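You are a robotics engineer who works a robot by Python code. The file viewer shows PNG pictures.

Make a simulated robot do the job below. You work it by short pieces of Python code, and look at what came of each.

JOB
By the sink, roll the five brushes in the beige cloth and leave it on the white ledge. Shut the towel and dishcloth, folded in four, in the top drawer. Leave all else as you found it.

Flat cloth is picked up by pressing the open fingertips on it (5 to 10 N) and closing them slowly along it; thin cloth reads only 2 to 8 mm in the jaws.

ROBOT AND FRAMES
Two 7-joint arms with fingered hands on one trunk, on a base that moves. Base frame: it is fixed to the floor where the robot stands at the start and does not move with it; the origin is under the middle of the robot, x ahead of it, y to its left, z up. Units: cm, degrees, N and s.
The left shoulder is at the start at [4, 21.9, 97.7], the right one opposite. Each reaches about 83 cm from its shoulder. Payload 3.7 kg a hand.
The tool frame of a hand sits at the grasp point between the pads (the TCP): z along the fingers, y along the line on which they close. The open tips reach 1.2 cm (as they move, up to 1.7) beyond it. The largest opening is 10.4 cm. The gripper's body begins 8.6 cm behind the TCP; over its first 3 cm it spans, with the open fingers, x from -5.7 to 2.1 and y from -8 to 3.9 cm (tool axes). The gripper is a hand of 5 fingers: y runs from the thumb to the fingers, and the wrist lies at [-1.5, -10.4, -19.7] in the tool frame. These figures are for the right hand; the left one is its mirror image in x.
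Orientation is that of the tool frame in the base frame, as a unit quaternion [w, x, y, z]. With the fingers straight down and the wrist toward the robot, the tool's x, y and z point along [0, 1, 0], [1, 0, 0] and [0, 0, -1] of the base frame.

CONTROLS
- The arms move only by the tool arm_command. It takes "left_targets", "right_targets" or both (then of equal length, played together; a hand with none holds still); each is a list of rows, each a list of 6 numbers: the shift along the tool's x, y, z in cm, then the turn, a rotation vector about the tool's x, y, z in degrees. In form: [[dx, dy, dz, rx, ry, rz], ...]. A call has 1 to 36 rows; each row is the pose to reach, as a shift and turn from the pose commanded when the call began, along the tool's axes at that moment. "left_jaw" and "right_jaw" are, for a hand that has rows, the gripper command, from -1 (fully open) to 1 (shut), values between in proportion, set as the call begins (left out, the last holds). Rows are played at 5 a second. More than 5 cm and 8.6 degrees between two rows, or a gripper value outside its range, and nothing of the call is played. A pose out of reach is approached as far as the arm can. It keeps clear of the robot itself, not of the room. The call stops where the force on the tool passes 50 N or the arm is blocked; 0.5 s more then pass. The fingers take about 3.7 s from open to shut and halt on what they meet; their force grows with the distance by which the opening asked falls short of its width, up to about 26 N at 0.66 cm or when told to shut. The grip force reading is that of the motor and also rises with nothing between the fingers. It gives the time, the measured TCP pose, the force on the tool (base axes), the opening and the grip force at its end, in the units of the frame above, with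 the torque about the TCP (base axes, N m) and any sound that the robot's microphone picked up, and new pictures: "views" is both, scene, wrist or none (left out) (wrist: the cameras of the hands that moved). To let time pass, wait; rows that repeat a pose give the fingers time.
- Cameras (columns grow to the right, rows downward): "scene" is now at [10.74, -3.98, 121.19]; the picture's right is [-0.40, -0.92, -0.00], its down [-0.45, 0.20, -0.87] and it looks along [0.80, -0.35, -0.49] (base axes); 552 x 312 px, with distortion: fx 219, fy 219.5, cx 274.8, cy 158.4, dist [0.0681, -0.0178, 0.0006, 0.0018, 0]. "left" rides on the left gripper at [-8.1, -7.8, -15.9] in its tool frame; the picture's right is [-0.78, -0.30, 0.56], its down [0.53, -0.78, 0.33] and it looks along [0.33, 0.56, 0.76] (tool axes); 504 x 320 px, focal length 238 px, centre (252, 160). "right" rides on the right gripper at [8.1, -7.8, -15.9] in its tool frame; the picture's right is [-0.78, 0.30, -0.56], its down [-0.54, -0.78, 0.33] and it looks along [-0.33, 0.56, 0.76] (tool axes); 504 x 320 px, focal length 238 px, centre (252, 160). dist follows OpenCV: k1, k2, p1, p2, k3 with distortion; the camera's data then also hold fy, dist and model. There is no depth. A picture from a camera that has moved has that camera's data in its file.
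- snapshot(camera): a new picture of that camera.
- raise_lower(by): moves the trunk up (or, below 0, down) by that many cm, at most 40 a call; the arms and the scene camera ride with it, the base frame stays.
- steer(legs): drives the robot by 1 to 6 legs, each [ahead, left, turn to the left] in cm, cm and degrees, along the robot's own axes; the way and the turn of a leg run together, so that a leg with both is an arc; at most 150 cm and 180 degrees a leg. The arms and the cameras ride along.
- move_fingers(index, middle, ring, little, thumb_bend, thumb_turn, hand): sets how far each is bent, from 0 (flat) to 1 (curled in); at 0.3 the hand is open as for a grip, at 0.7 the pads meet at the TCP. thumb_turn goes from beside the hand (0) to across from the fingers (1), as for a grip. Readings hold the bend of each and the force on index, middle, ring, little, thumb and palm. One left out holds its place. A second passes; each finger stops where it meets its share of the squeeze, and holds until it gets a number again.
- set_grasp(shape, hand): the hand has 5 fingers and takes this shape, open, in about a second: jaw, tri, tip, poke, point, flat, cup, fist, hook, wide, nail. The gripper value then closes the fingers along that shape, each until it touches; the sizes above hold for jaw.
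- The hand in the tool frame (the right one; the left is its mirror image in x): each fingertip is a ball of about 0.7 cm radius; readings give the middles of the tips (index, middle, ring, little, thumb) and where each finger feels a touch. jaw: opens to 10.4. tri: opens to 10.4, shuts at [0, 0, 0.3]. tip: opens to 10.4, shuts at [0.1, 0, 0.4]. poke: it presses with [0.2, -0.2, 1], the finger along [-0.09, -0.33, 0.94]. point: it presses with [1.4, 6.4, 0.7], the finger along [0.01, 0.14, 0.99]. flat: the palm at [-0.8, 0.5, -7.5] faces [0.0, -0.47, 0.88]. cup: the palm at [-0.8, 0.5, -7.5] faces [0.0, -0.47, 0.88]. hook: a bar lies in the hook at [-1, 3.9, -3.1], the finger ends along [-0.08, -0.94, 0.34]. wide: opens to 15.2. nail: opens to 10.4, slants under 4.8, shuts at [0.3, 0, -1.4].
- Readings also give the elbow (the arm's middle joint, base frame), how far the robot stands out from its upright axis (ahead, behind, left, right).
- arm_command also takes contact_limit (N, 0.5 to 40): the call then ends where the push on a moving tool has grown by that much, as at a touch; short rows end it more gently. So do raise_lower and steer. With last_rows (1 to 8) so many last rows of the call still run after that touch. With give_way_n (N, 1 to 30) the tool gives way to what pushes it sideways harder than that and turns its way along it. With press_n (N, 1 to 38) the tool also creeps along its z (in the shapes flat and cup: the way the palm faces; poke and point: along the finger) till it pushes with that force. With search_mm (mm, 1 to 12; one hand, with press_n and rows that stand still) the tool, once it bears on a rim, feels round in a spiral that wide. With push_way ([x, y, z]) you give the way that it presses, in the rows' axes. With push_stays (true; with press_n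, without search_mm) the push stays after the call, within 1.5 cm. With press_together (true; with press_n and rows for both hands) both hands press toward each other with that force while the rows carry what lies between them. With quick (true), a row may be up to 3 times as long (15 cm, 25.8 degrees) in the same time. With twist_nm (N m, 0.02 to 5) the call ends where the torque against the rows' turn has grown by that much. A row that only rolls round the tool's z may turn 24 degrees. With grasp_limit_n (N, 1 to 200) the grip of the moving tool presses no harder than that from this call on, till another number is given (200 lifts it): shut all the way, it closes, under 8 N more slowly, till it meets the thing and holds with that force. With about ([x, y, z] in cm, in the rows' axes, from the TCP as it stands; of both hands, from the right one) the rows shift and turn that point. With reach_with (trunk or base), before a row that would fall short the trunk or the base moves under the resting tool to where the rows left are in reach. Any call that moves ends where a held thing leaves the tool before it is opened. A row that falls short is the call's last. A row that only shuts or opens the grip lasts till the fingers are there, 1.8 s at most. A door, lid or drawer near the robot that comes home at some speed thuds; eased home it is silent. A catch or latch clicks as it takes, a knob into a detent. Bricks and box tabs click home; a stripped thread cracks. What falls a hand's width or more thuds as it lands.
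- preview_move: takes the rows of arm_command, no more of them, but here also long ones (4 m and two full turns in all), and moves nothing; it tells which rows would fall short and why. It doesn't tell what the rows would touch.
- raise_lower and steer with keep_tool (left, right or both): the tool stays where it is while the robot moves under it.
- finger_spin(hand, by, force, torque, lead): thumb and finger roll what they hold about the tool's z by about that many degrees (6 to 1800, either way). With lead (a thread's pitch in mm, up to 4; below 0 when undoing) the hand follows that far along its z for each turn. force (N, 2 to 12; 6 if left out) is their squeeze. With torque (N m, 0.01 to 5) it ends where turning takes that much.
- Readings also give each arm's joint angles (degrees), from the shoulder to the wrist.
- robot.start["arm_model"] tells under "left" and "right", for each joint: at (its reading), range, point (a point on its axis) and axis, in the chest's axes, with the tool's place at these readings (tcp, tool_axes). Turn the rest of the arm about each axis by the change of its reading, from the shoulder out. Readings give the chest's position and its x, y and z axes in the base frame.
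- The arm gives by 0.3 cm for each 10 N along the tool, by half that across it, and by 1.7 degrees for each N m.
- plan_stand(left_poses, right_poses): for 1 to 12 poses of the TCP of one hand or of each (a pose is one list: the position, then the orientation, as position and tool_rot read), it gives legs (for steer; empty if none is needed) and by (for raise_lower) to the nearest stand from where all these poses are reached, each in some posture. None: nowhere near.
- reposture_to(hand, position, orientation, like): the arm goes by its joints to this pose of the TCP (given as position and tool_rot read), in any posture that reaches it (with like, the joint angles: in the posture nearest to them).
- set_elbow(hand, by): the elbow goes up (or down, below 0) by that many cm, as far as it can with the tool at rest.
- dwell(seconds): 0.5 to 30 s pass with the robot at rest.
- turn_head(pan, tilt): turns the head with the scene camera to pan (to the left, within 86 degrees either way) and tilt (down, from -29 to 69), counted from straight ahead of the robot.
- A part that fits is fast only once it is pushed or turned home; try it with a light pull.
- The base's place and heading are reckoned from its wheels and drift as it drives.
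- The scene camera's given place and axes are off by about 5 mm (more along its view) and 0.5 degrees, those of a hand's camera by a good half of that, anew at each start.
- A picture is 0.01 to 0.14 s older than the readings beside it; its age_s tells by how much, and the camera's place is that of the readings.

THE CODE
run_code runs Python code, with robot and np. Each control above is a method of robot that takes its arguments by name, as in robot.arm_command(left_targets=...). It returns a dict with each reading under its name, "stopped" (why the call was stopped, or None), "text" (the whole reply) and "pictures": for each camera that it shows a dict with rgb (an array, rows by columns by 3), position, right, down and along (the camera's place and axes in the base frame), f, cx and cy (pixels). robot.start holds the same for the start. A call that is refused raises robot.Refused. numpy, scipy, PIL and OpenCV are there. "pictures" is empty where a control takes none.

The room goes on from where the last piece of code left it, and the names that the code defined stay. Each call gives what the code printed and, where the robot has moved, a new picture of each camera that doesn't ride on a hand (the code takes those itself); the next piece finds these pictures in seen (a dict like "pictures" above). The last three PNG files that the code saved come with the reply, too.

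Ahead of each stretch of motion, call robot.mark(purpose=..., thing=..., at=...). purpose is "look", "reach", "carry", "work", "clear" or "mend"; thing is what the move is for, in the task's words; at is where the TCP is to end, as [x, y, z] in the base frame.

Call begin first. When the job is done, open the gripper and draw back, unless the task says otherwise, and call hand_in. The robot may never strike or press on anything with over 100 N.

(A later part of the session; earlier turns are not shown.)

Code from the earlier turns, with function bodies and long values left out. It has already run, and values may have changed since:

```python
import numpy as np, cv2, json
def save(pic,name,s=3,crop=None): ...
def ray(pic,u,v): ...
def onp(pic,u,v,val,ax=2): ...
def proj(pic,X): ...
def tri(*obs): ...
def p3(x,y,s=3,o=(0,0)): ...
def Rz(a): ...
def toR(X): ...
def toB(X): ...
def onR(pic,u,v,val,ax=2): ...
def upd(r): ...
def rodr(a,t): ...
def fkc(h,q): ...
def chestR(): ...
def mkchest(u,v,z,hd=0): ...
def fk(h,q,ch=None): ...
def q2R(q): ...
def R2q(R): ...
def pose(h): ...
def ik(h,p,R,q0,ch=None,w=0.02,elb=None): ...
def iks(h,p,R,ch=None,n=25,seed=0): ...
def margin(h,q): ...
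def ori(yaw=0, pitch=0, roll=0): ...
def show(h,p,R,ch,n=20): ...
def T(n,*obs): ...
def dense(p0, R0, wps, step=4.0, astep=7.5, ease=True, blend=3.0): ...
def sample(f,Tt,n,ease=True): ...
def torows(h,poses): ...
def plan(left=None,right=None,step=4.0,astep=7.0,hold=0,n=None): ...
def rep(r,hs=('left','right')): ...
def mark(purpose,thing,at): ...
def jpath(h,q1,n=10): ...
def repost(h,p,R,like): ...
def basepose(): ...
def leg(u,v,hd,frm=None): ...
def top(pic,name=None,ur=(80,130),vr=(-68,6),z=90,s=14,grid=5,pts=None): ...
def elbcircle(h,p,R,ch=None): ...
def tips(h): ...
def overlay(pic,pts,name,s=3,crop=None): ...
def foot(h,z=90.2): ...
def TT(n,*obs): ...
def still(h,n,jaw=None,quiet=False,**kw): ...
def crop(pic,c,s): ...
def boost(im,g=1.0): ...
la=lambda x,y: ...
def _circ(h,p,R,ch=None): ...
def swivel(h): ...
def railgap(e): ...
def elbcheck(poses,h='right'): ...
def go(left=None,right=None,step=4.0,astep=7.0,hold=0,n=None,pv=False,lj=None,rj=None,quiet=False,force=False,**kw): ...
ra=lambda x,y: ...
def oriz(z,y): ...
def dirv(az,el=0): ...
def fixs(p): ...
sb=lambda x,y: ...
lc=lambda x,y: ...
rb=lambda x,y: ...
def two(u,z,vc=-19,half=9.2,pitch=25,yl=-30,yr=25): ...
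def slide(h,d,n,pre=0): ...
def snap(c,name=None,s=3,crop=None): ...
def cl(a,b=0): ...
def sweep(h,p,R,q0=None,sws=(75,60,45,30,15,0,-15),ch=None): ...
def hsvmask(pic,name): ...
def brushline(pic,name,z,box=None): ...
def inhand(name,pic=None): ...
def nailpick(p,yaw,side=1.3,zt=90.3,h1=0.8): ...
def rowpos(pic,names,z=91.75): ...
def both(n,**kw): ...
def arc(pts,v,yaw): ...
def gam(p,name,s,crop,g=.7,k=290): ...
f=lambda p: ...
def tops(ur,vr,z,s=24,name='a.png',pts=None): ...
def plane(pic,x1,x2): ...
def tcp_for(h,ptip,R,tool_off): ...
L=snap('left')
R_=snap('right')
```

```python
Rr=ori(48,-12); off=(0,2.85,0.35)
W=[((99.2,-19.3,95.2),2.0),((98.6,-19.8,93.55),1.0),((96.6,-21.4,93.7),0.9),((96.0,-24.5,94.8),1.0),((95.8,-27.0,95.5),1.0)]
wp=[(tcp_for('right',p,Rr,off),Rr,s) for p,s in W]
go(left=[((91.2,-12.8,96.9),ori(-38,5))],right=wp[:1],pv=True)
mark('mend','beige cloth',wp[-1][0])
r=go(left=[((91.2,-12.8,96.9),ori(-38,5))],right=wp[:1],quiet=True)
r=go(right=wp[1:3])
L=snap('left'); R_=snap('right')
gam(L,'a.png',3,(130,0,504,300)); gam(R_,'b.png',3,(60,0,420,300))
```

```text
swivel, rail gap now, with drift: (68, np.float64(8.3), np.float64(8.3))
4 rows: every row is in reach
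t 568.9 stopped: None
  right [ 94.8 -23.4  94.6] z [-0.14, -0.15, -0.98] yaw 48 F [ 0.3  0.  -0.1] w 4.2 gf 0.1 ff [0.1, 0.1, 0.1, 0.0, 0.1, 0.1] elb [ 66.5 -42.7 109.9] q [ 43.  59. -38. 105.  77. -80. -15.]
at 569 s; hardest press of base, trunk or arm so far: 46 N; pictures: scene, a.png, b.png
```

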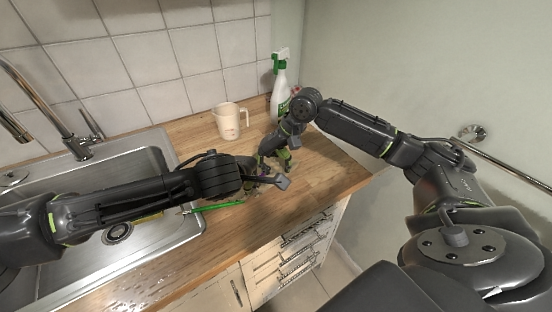

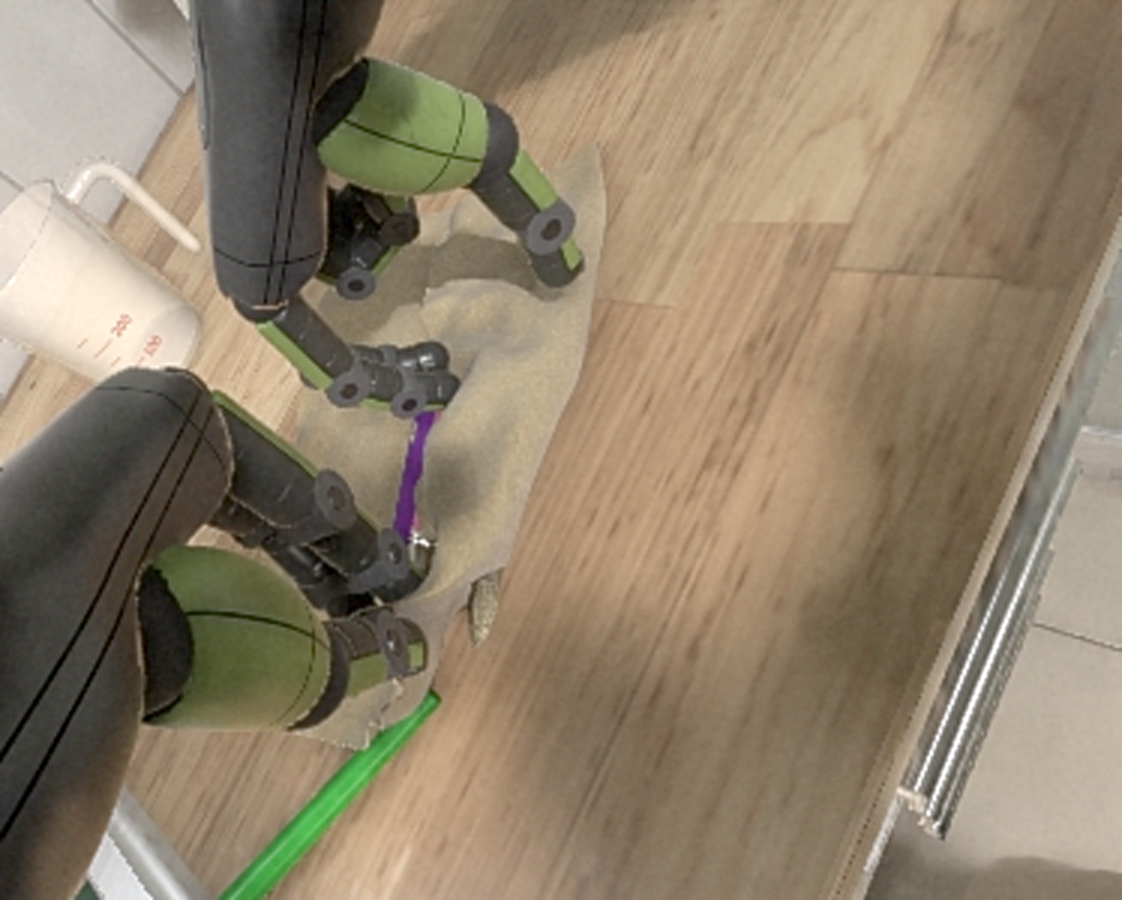

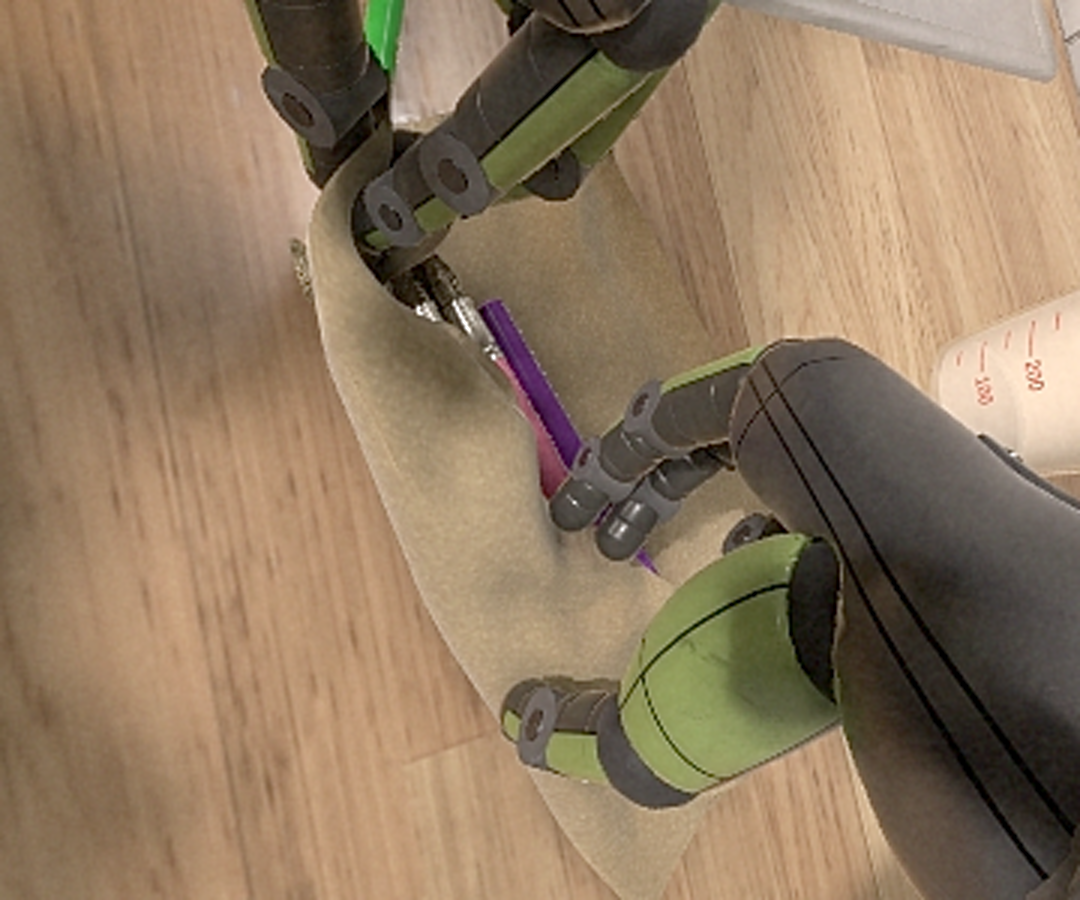

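```python
Rr=ori(42,4)
p=tcp_for('right',(96.7,-21.6,93.7),Rr,off)
mark('mend','beige cloth',p)
r=go(right=[(p,Rr,1.0)],quiet=True)
r=still('right',7,jaw=1,grasp_limit_n=9)
L=snap('left'); R_=snap('right')
gam(L,'a.png',3,(130,0,504,300)); gam(R_,'b.png',3,(60,0,420,300))
```

```text
t 573.6 stopped: None
  right [ 94.6 -23.5  93.9] z [0.06, 0.04, -1.0] yaw 42 F [-0.6  0.7  1. ] w 0.0 gf 9.0 ff [0.1, 0.0, 0.0, 0.0, 0.1, 0.0] elb [ 60.4 -45.5 111.4] q [ 26.  69. -30. 112.  80. -54. -14.]
at 574 s; hardest press of base, trunk or arm so far: 46 N; pictures: scene, a.png, b.png
```

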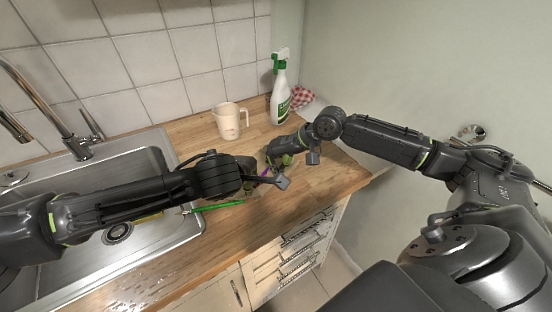

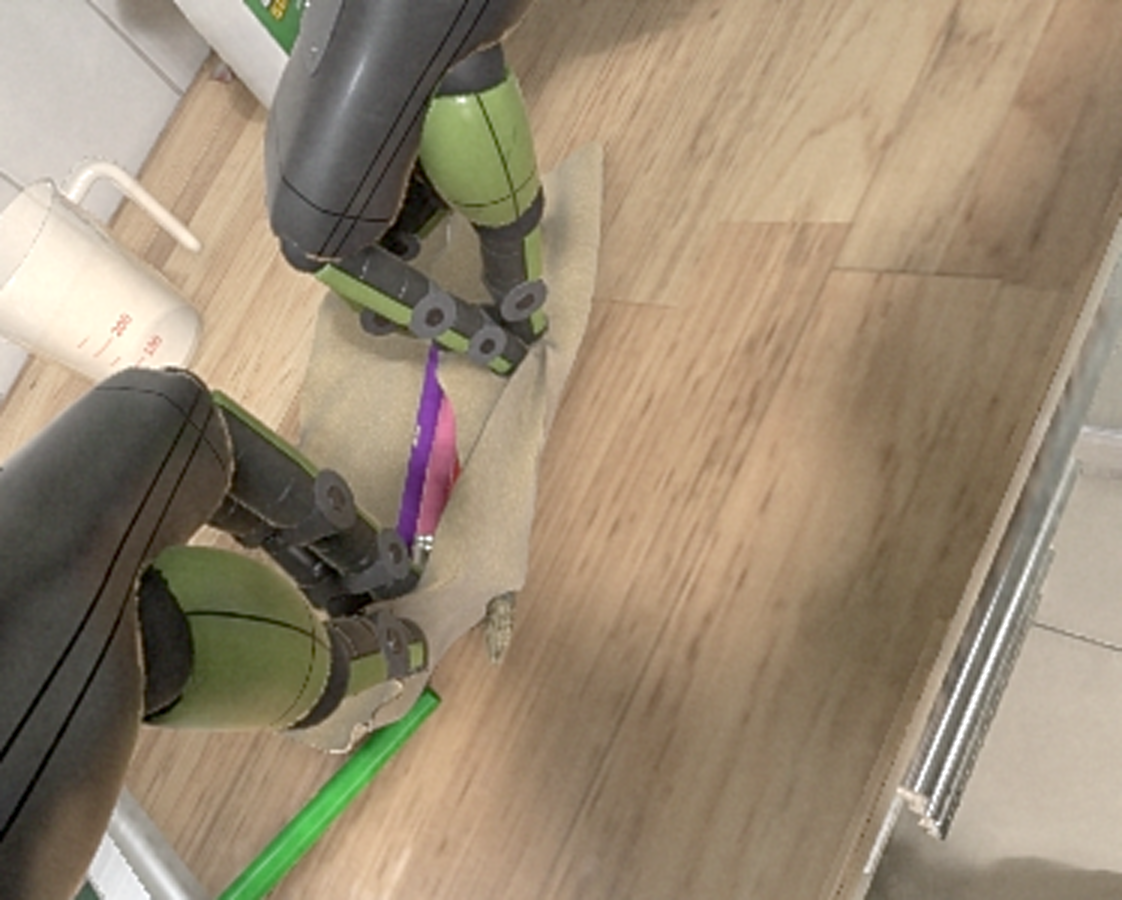

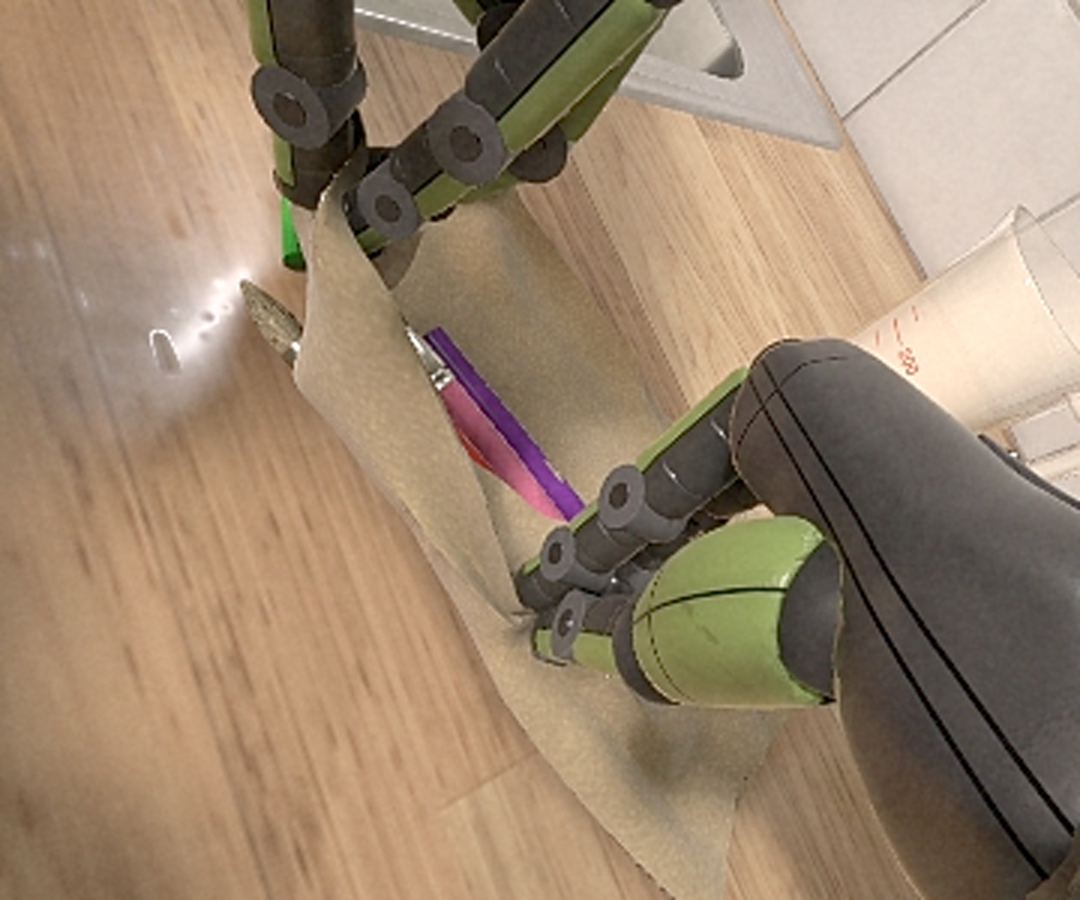

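```python
mark('mend','beige cloth',(93.3,-24,96.8))
r=go(left=[((90.5,-12.8,96.7),ori(-35,5),0.6)],right=[((93.3,-24,96.8),ori(38,2),0.6)])
L=snap('left'); R_=snap('right')
gam(L,'a.png',3,(130,0,504,300)); gam(R_,'b.png',3,(60,0,420,320))
```

```text
t 575.3 stopped: None
  left [ 90.5 -12.7  96.7] z [0.07, -0.05, -1.0] yaw -35 F [-1.4  0.4 -0.6] w 0.0 gf 8.6 ff [0.0, 0.0, 0.1, 0.0, 0.1, 0.0] elb [ 84.8  24.8 117.1] q [ 82.  -2. -94.  99.  42. -72.  73.]
  right [ 93.3 -24.   96.7] z [0.02, 0.02, -1.0] yaw 38 F [-0.2  0.1  0.1] w 0.0 gf 8.8 ff [0.0, 0.0, 0.1, 0.1, 0.1, 0.1] elb [ 59.9 -46.2 113.3] q [ 27.  73. -28. 116.  80. -58.  -6.]
at 576 s; hardest press of base, trunk or arm so far: 46 N; pictures: scene, a.png, b.png
```

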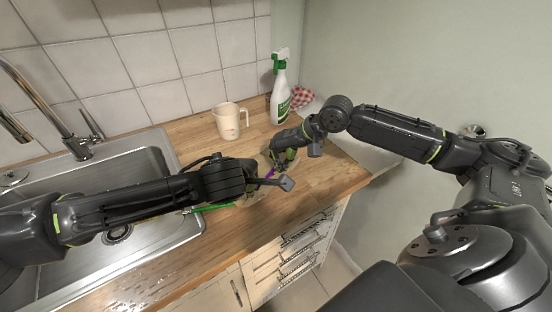

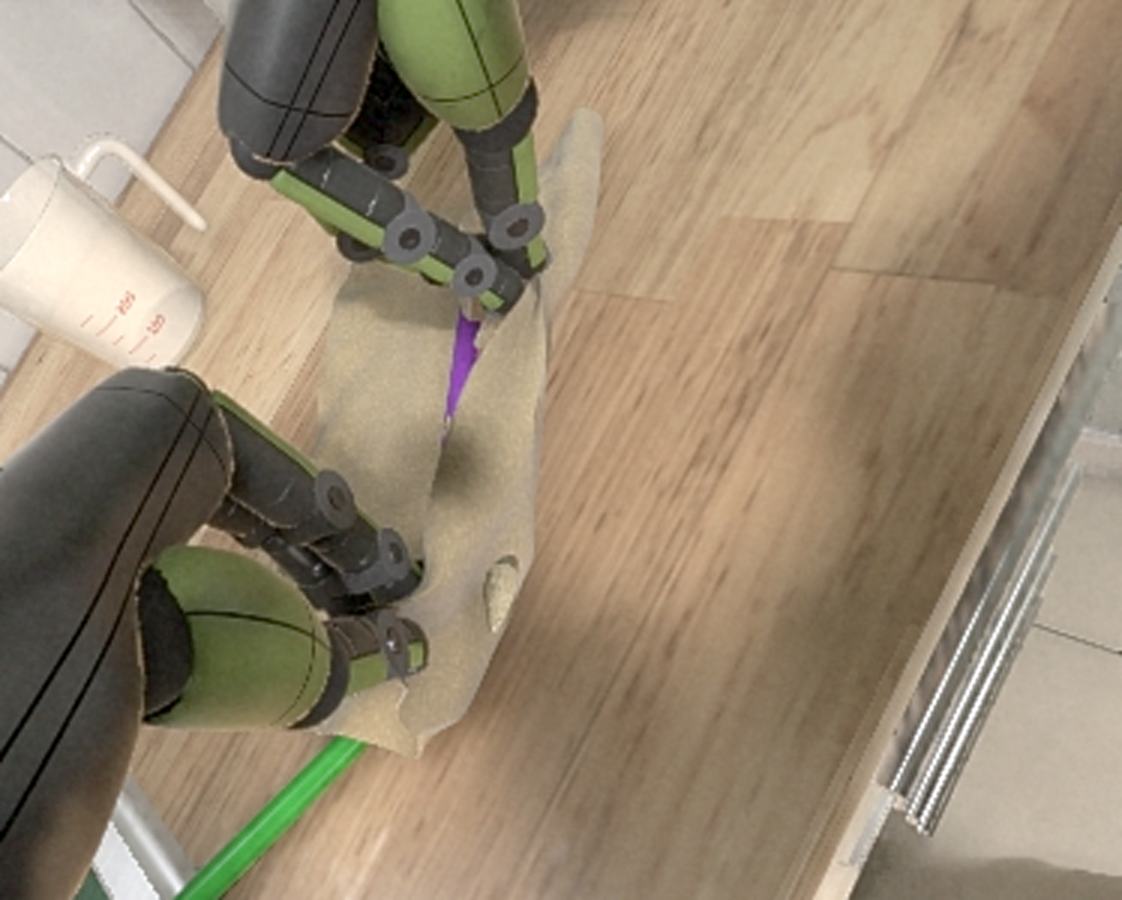

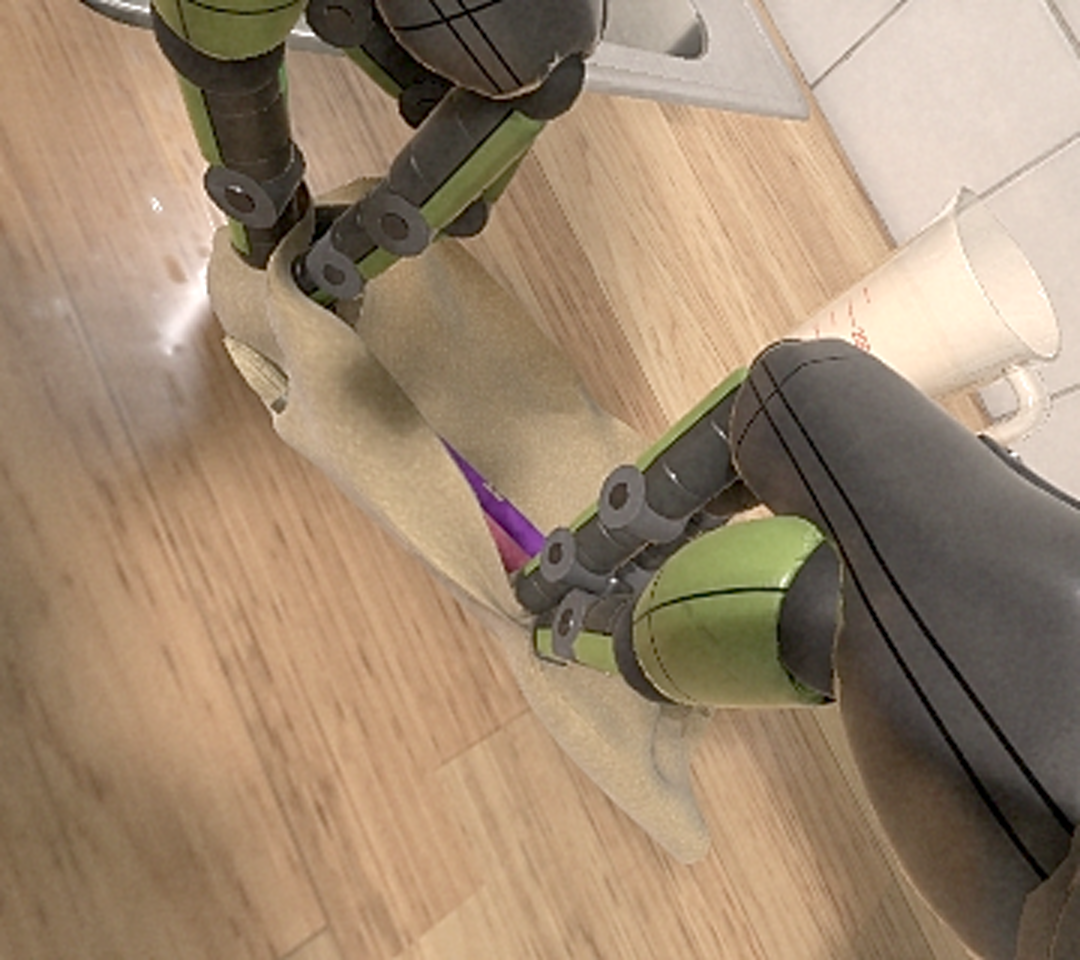

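```python
mark('mend','beige cloth',(92.5,-23,100))
r=go(left=[((90.3,-11.3,100.2),ori(-33,5),0.6)],right=[((92.6,-22.8,99.8),ori(36,2),0.6)],quiet=True)
L=snap('left'); R_=snap('right')
gam(L,'a.png',3,(130,0,504,320)); gam(R_,'b.png',3,(60,0,420,320))
```

```text
at 578 s; hardest press of base, trunk or arm so far: 46 N; pictures: scene, a.png, b.png
```

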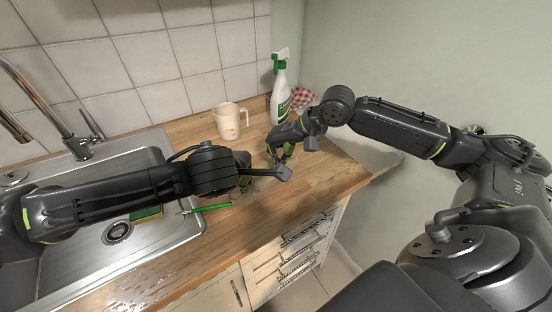

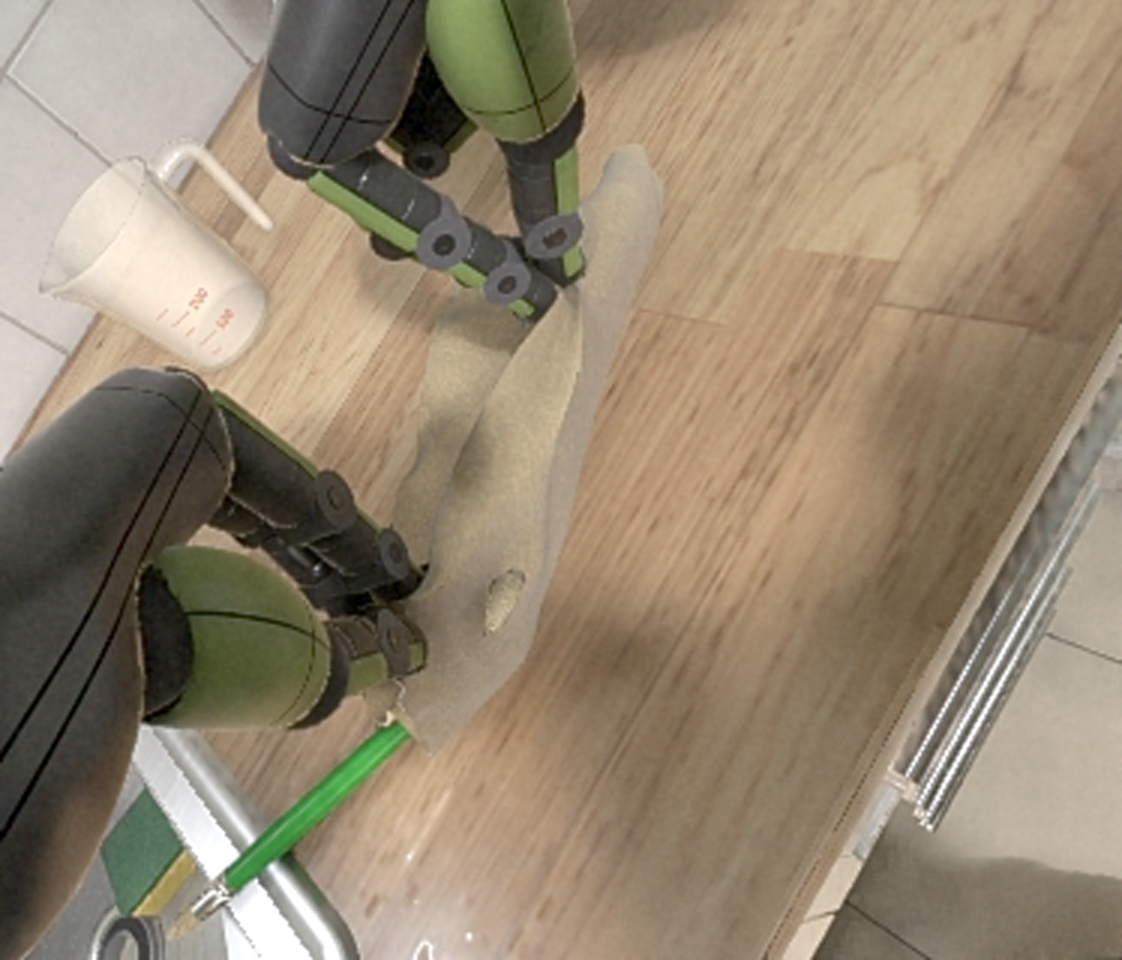

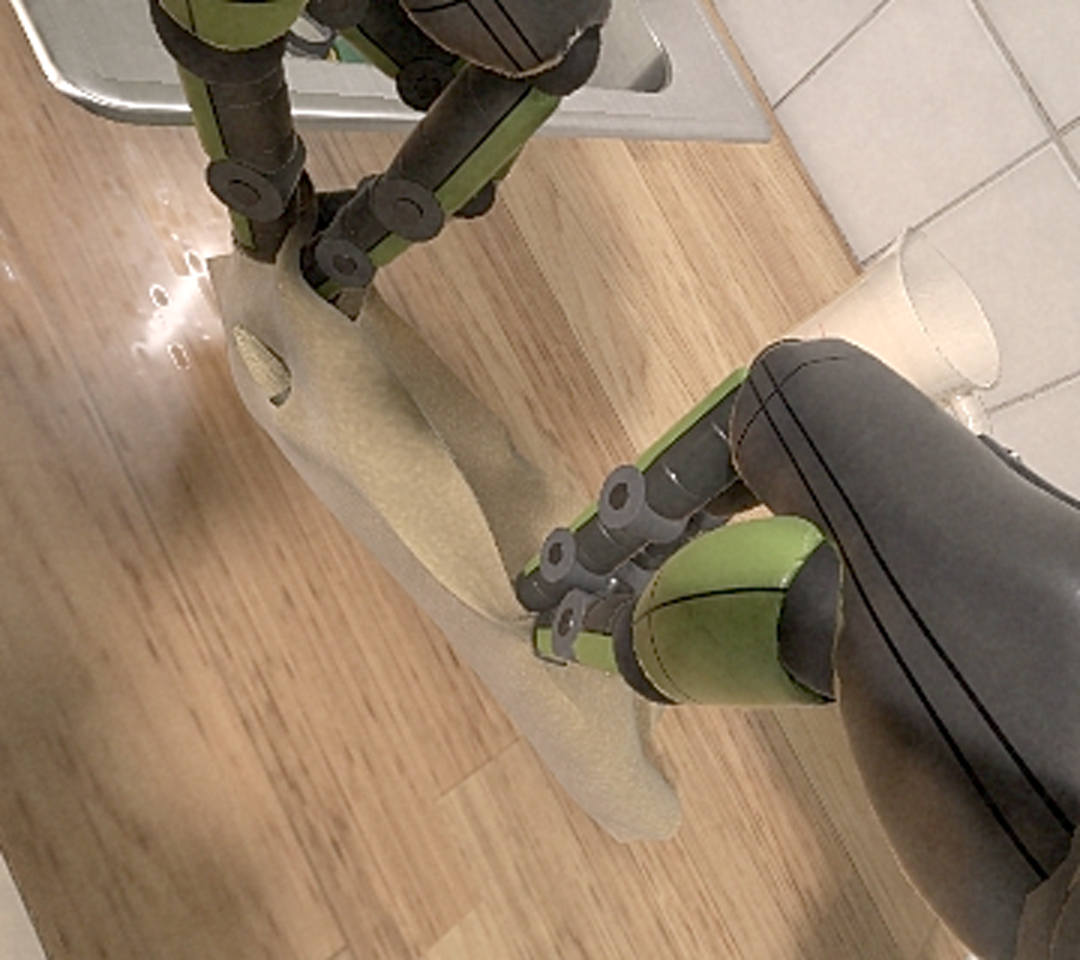

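```python
RL=ori(-33,5); RR=ori(36,2)
mark('mend','beige cloth',(105.5,-22.8,96))
r=go(left=[((96,-11.2,99.2),RL,1.5),((101,-11.2,96.5),RL,1.2),((105.5,-11.2,96.0),RL,1.0)],right=[((97.5,-22.8,99.0),RR,1.5),((102,-22.9,96.3),RR,1.2),((105.8,-22.9,95.8),RR,1.0)],quiet=True)
L=snap('left'); R_=snap('right')
gam(L,'a.png',3,(130,0,504,320)); gam(R_,'b.png',3,(60,0,420,320))
tops((85,115),(-38,-2),92,s=20,name='c.png')
```

```text
at 582 s; hardest press of base, trunk or arm so far: 46 N; pictures: scene, a.png, b.png, c.png
```

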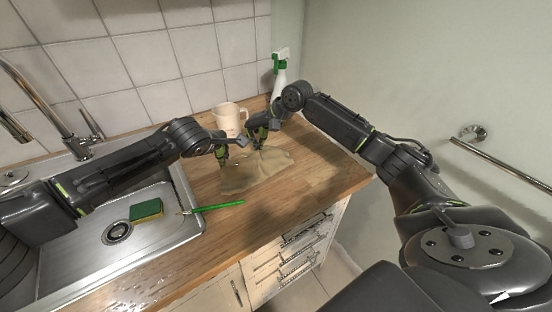

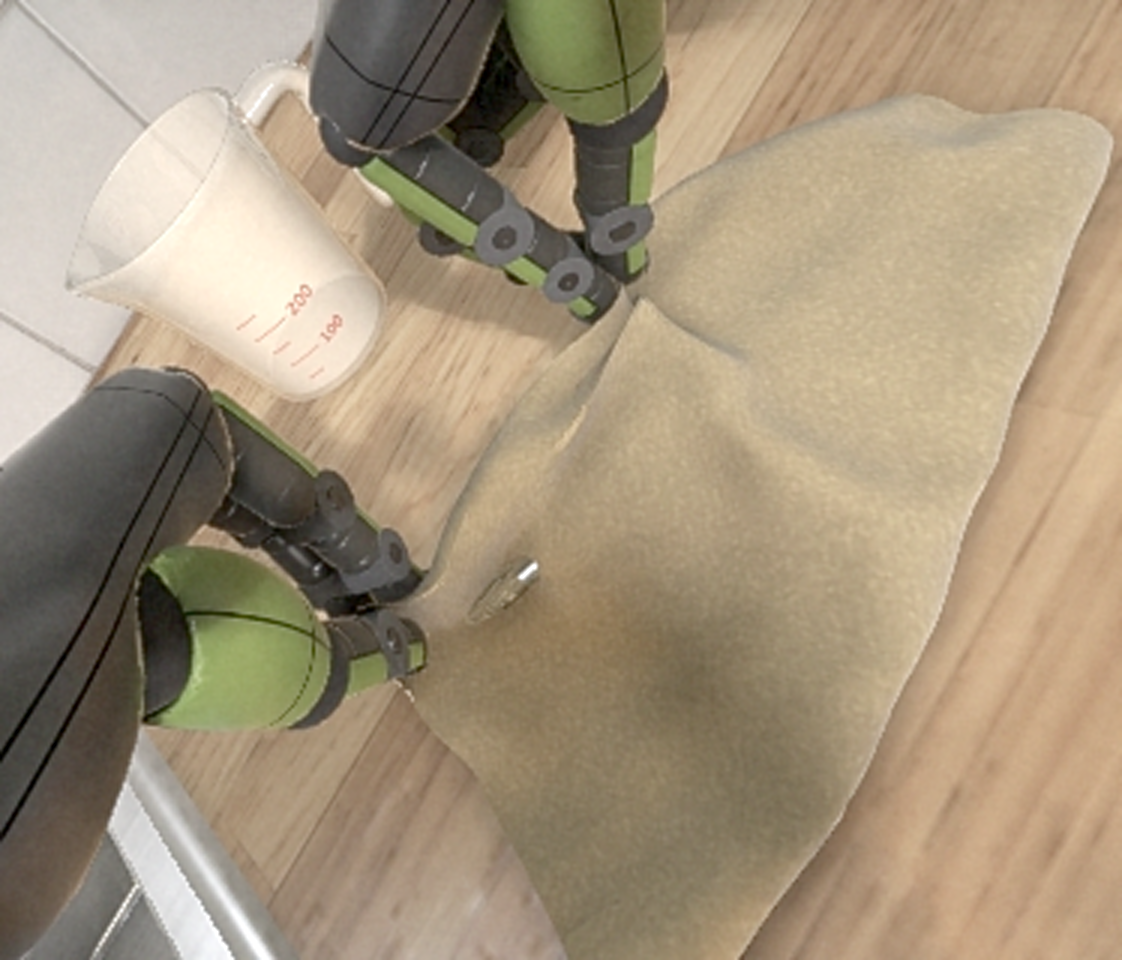

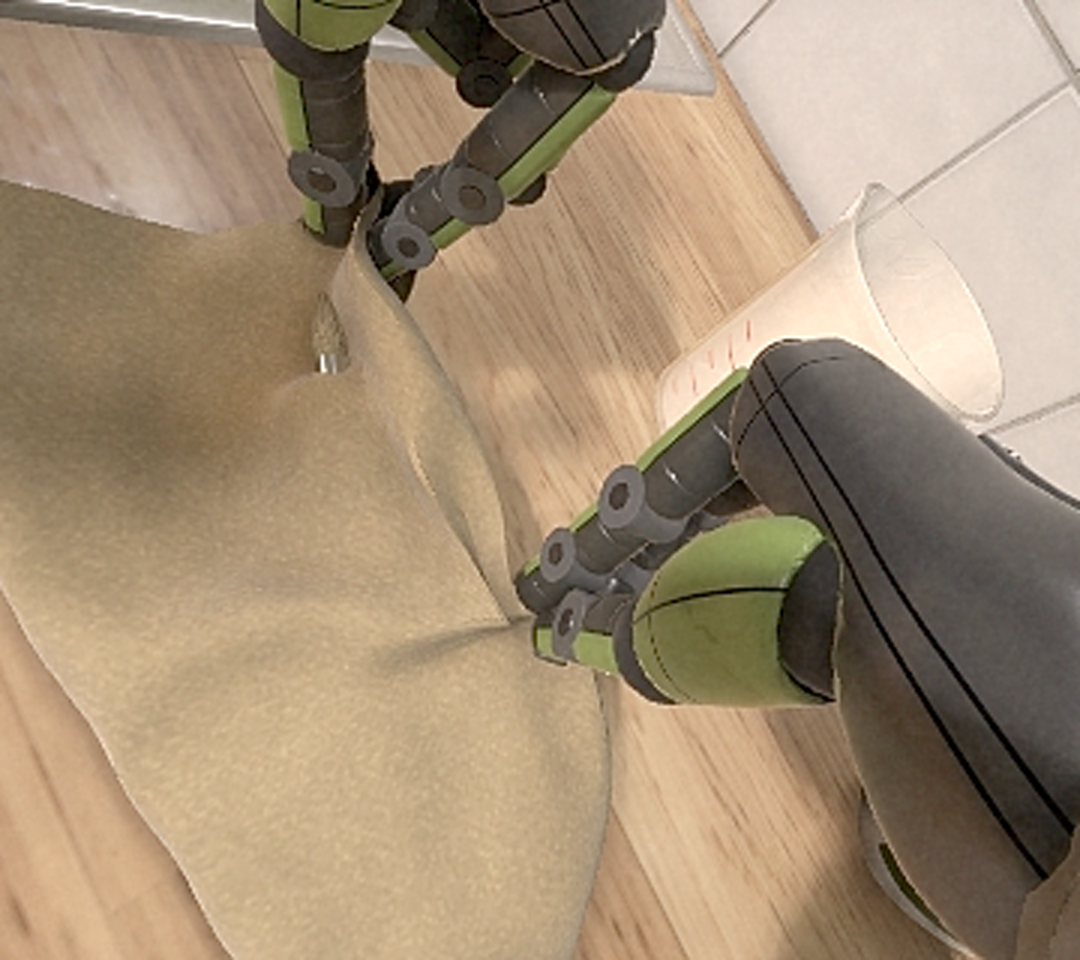

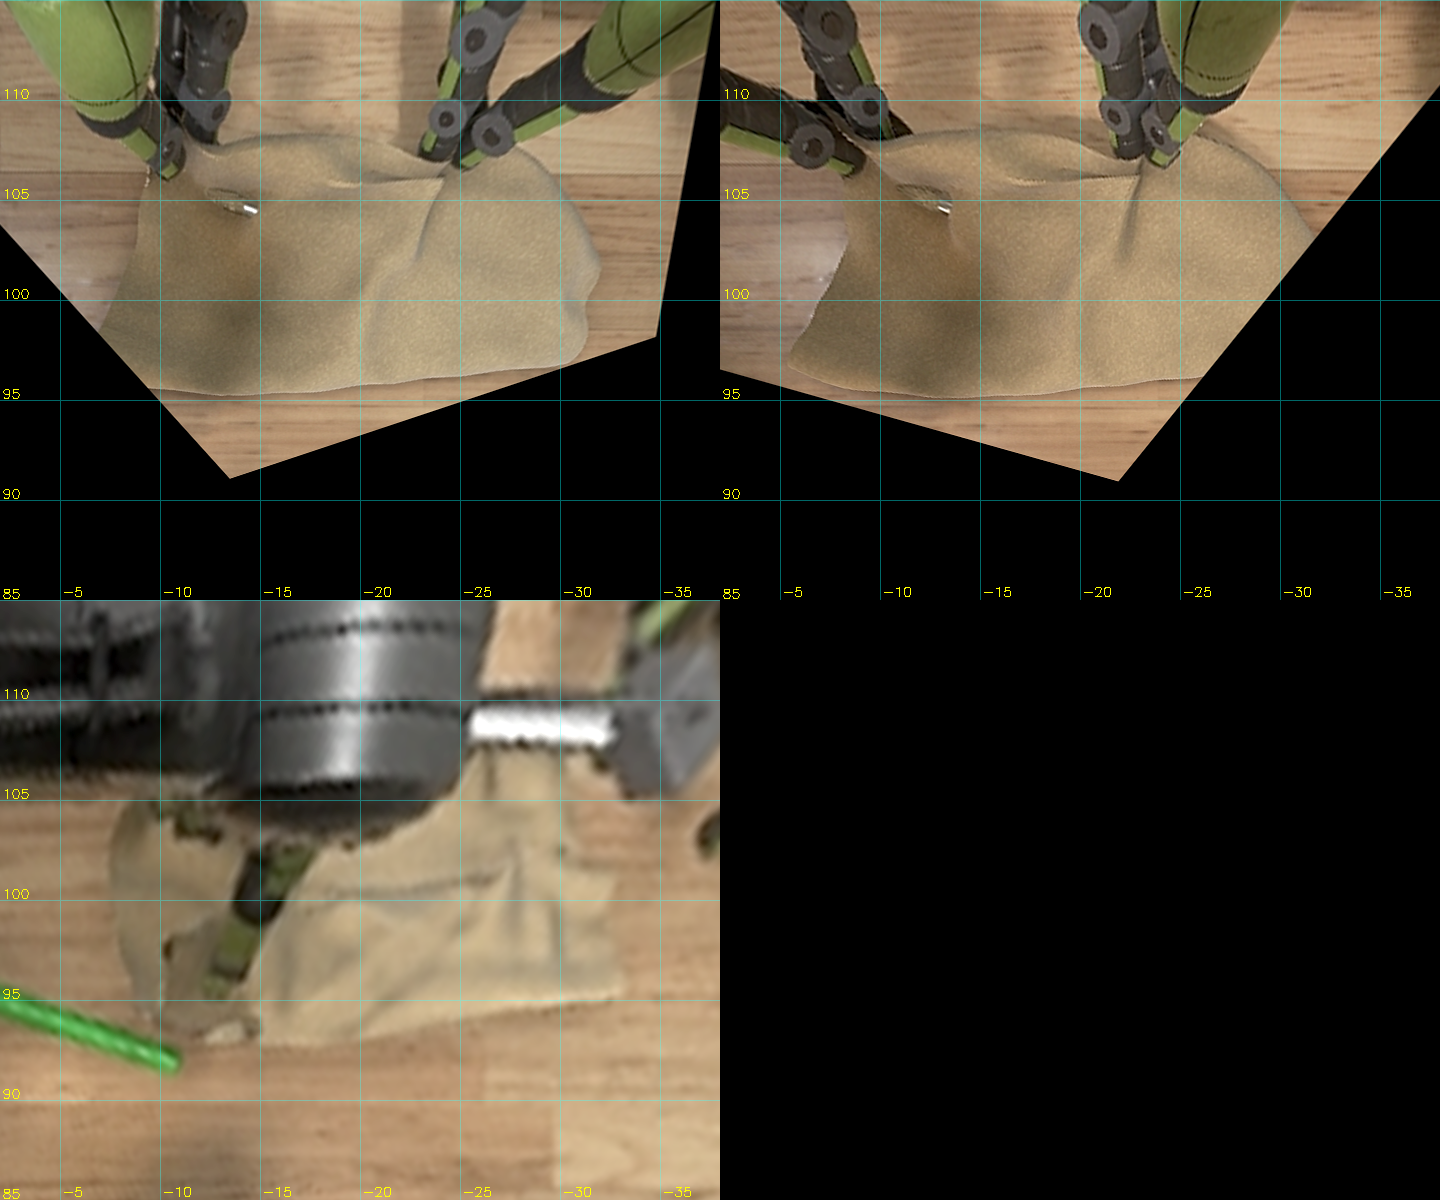

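```python
RL2=ori(-28,-5); RR2=ori(32,-8)
wl=[((101,-11.2,99.5),RL,2.0),((95,-11.2,100.5),RL,2.0),((89,-11.2,97.5),RL2,1.5),((85.3,-11.3,93.6),RL2,1.2)]
wr=[((101.3,-22.9,99.3),RR,2.0),((95.3,-22.9,100.3),RR,2.0),((89.3,-22.9,97.3),RR2,1.5),((85.6,-22.9,93.4),RR2,1.2)]
go(left=wl,right=wr,pv=True)
mark('mend','beige cloth',(85.6,-22.9,93.4))
r=go(left=wl,right=wr)
L=snap('left'); R_=snap('right'); S=snap('scene')
gam(L,'a.png',3,(130,0,504,320)); gam(R_,'b.png',3,(60,0,420,320))
tops((78,108),(-38,-2),91.8,s=20,name='c.png')
```

```text
swivel, rail gap now, with drift: (59, np.float64(8.3), np.float64(7.8))
16 rows: every row is in reach
t 589.4 stopped: None
  left [ 85.3 -11.2  93.6] z [-0.08, 0.05, -1.0] yaw -28 F [-1.3  0.7 -0.7] w 0.0 gf 9.0 ff [0.0, 0.0, 0.0, 0.0, 0.1, 0.1] elb [ 84.1  23.1 114.6] q [ 77.  -5. -93. 101.  46. -84.  79.]
  right [ 85.5 -23.   93.4] z [-0.12, -0.07, -0.99] yaw 32 F [ 0.3 -0.1  0. ] w 0.0 gf 9.2 ff [0.0, 0.0, 0.0, 0.1, 0.0, 0.0] elb [ 57.6 -47.1 115.9] q [ 21.  79. -32. 130.  69. -60.  14.]
at 590 s; hardest press of base, trunk or arm so far: 46 N; pictures: scene, a.png, b.png, c.png
```

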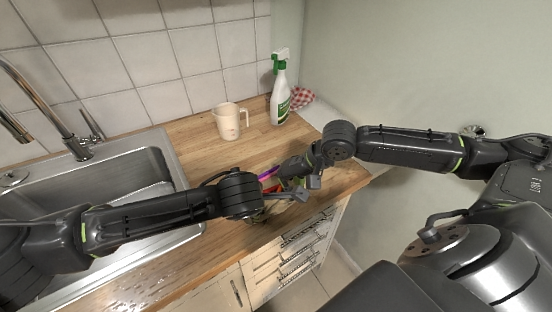

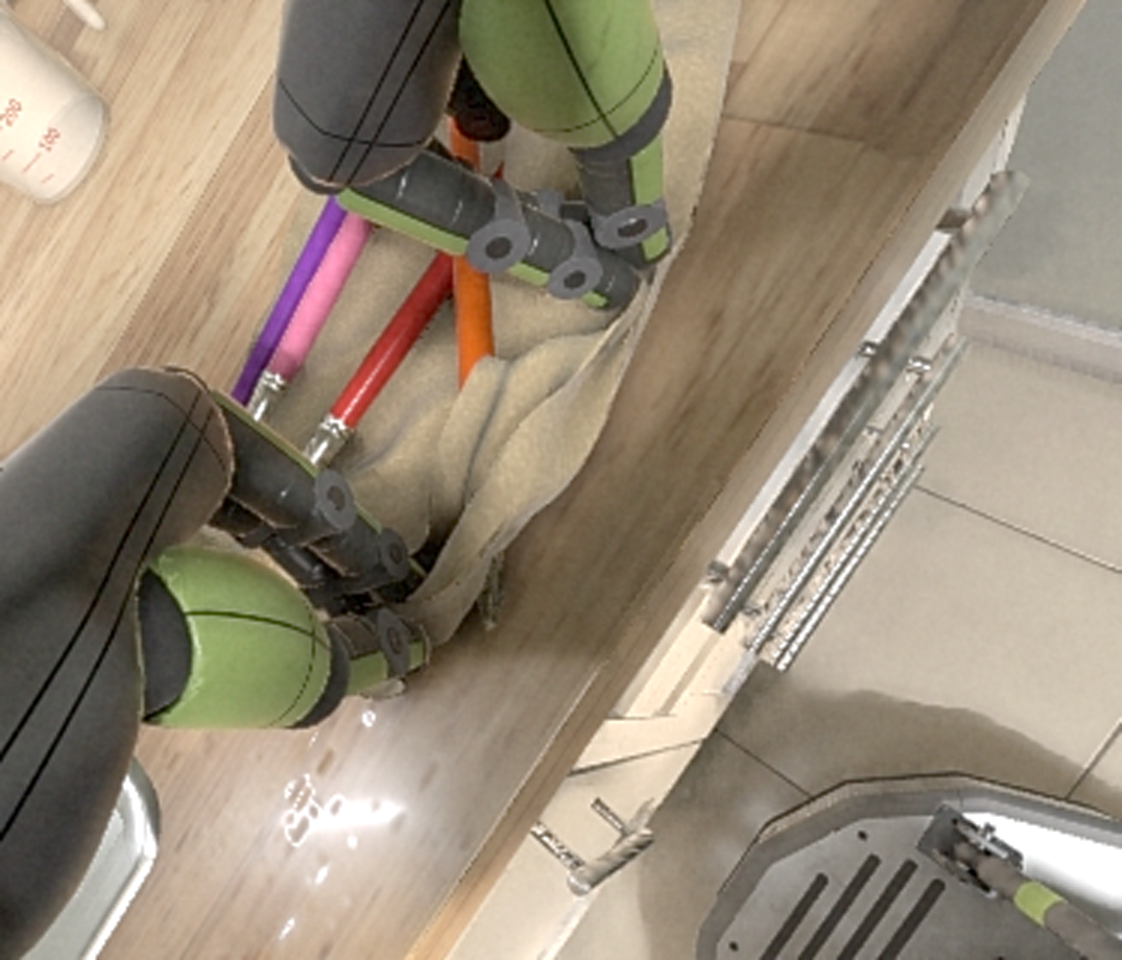

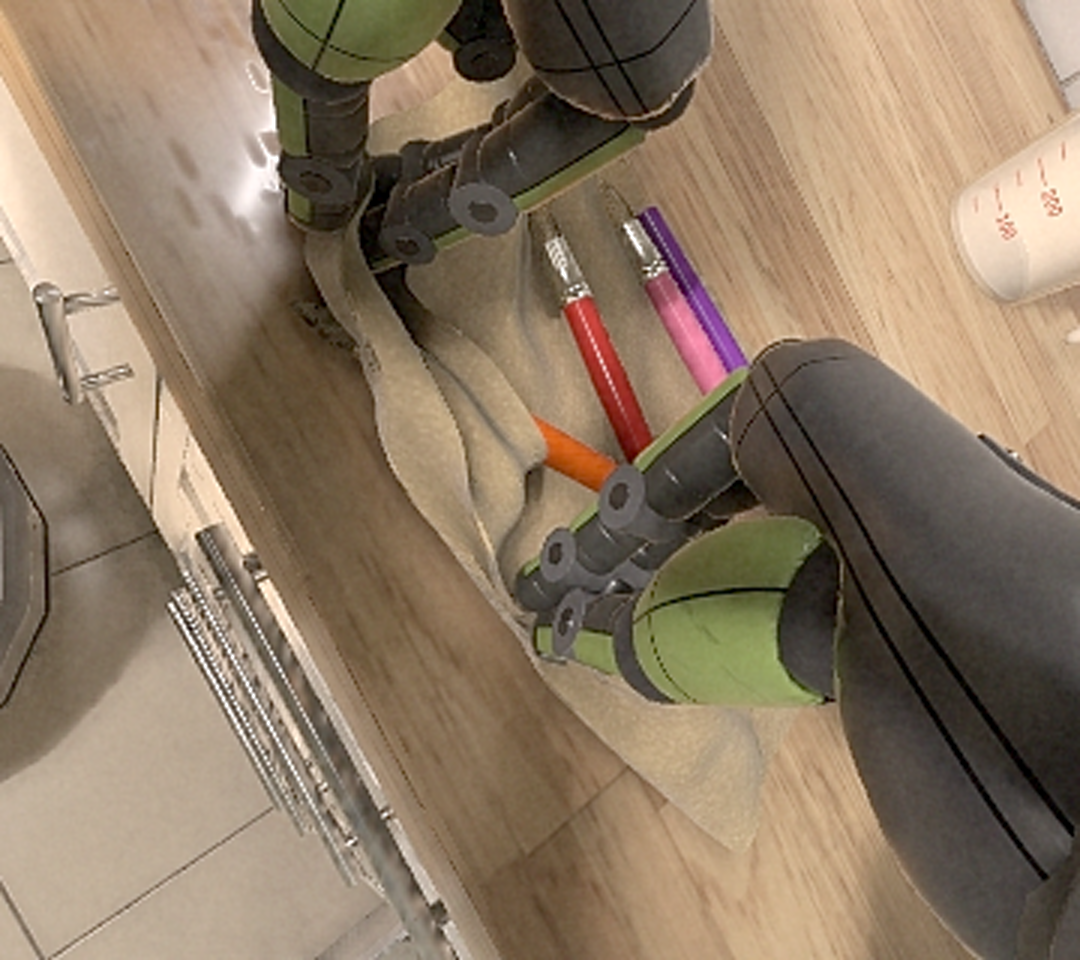

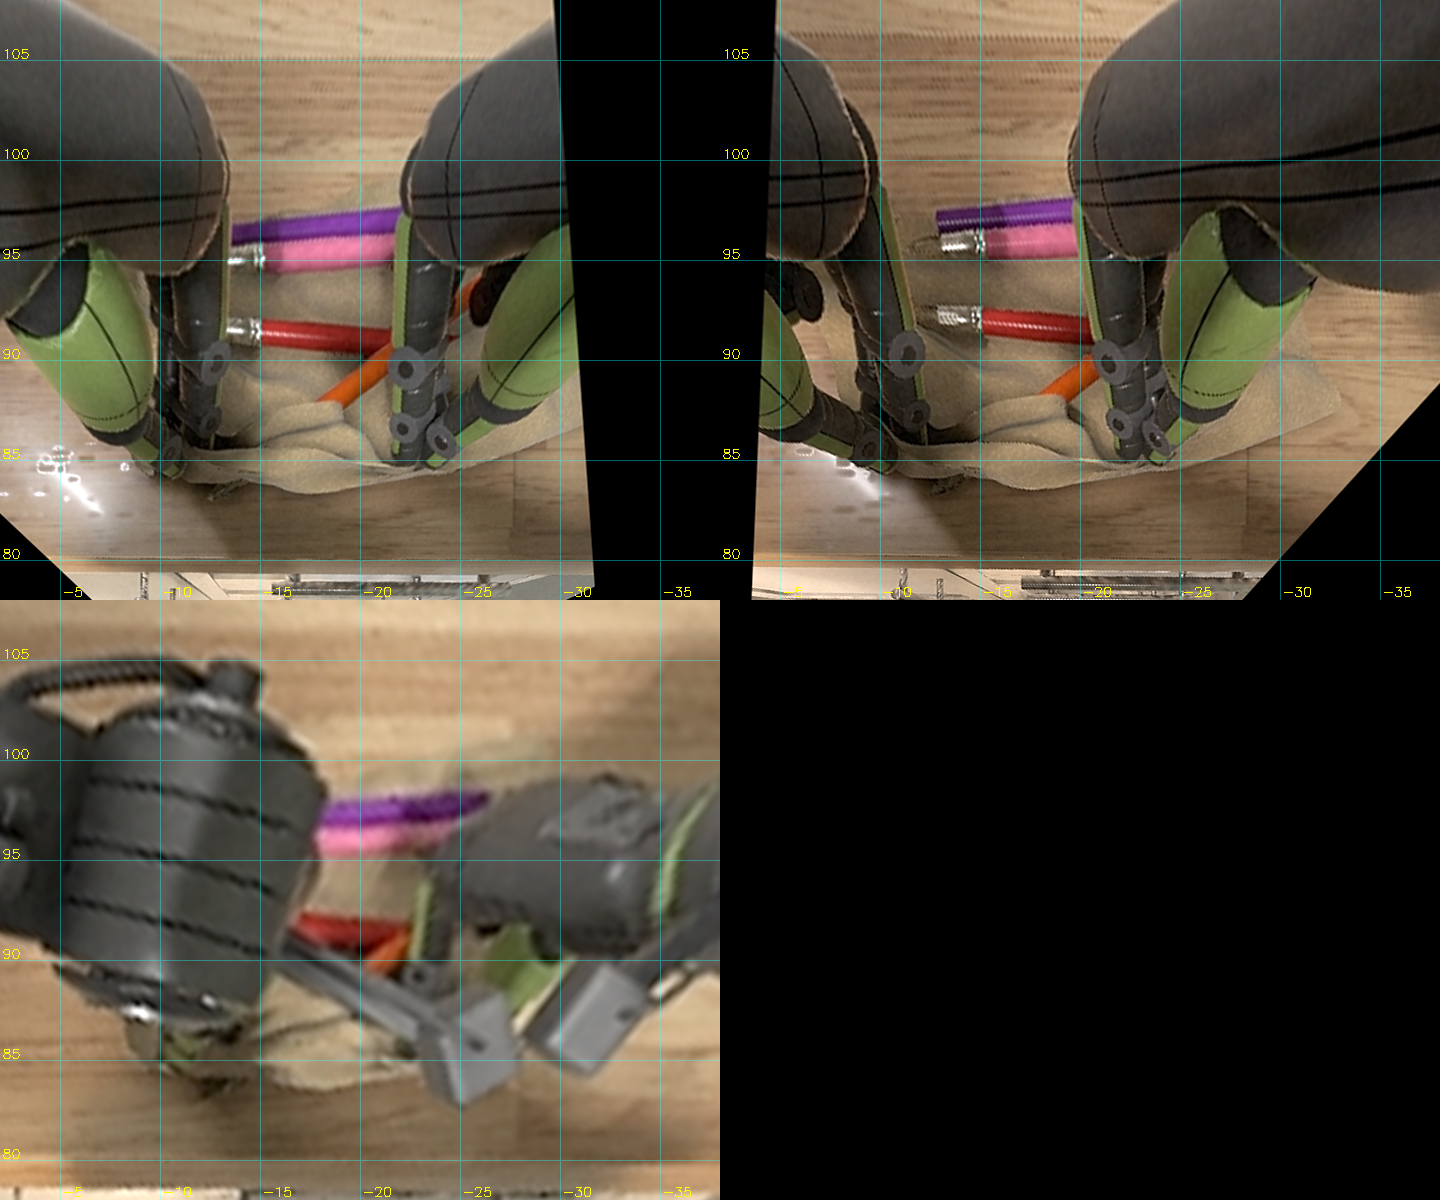

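```python
mark('mend','orange brush',(91.8,-23.7,96.5))
r=go(right=[((85.3,-23.0,93.6),ori(32,-8),0.3)],rj=0.42,n=3,quiet=True)
r=go(right=[((85.6,-23.2,96.8),ori(34,-5),1.5),((91.8,-23.7,97.0),ori(38,0),2.5)])
L=snap('left'); R_=snap('right'); S=snap('scene')
gam(L,'a.png',3,(130,0,504,320)); gam(R_,'b.png',3,(60,0,420,320))
tops((80,104),(-36,-4),92.5,s=22,name='c.png')
```

```text
t 592.2 stopped: None
  right [ 91.8 -23.7  97. ] z [-0.0, 0.0, -1.0] yaw 38 F [-0.1 -0.   0.5] w 2.92 gf 0.0 ff [0.0, 0.0, 0.0, 0.0, 0.0, 0.1] elb [ 59.5 -46.4 114. ] q [ 27.  74. -28. 119.  79. -60.  -2.]
at 592 s; hardest press of base, trunk or arm so far: 46 N; pictures: scene, a.png, b.png, c.png
```

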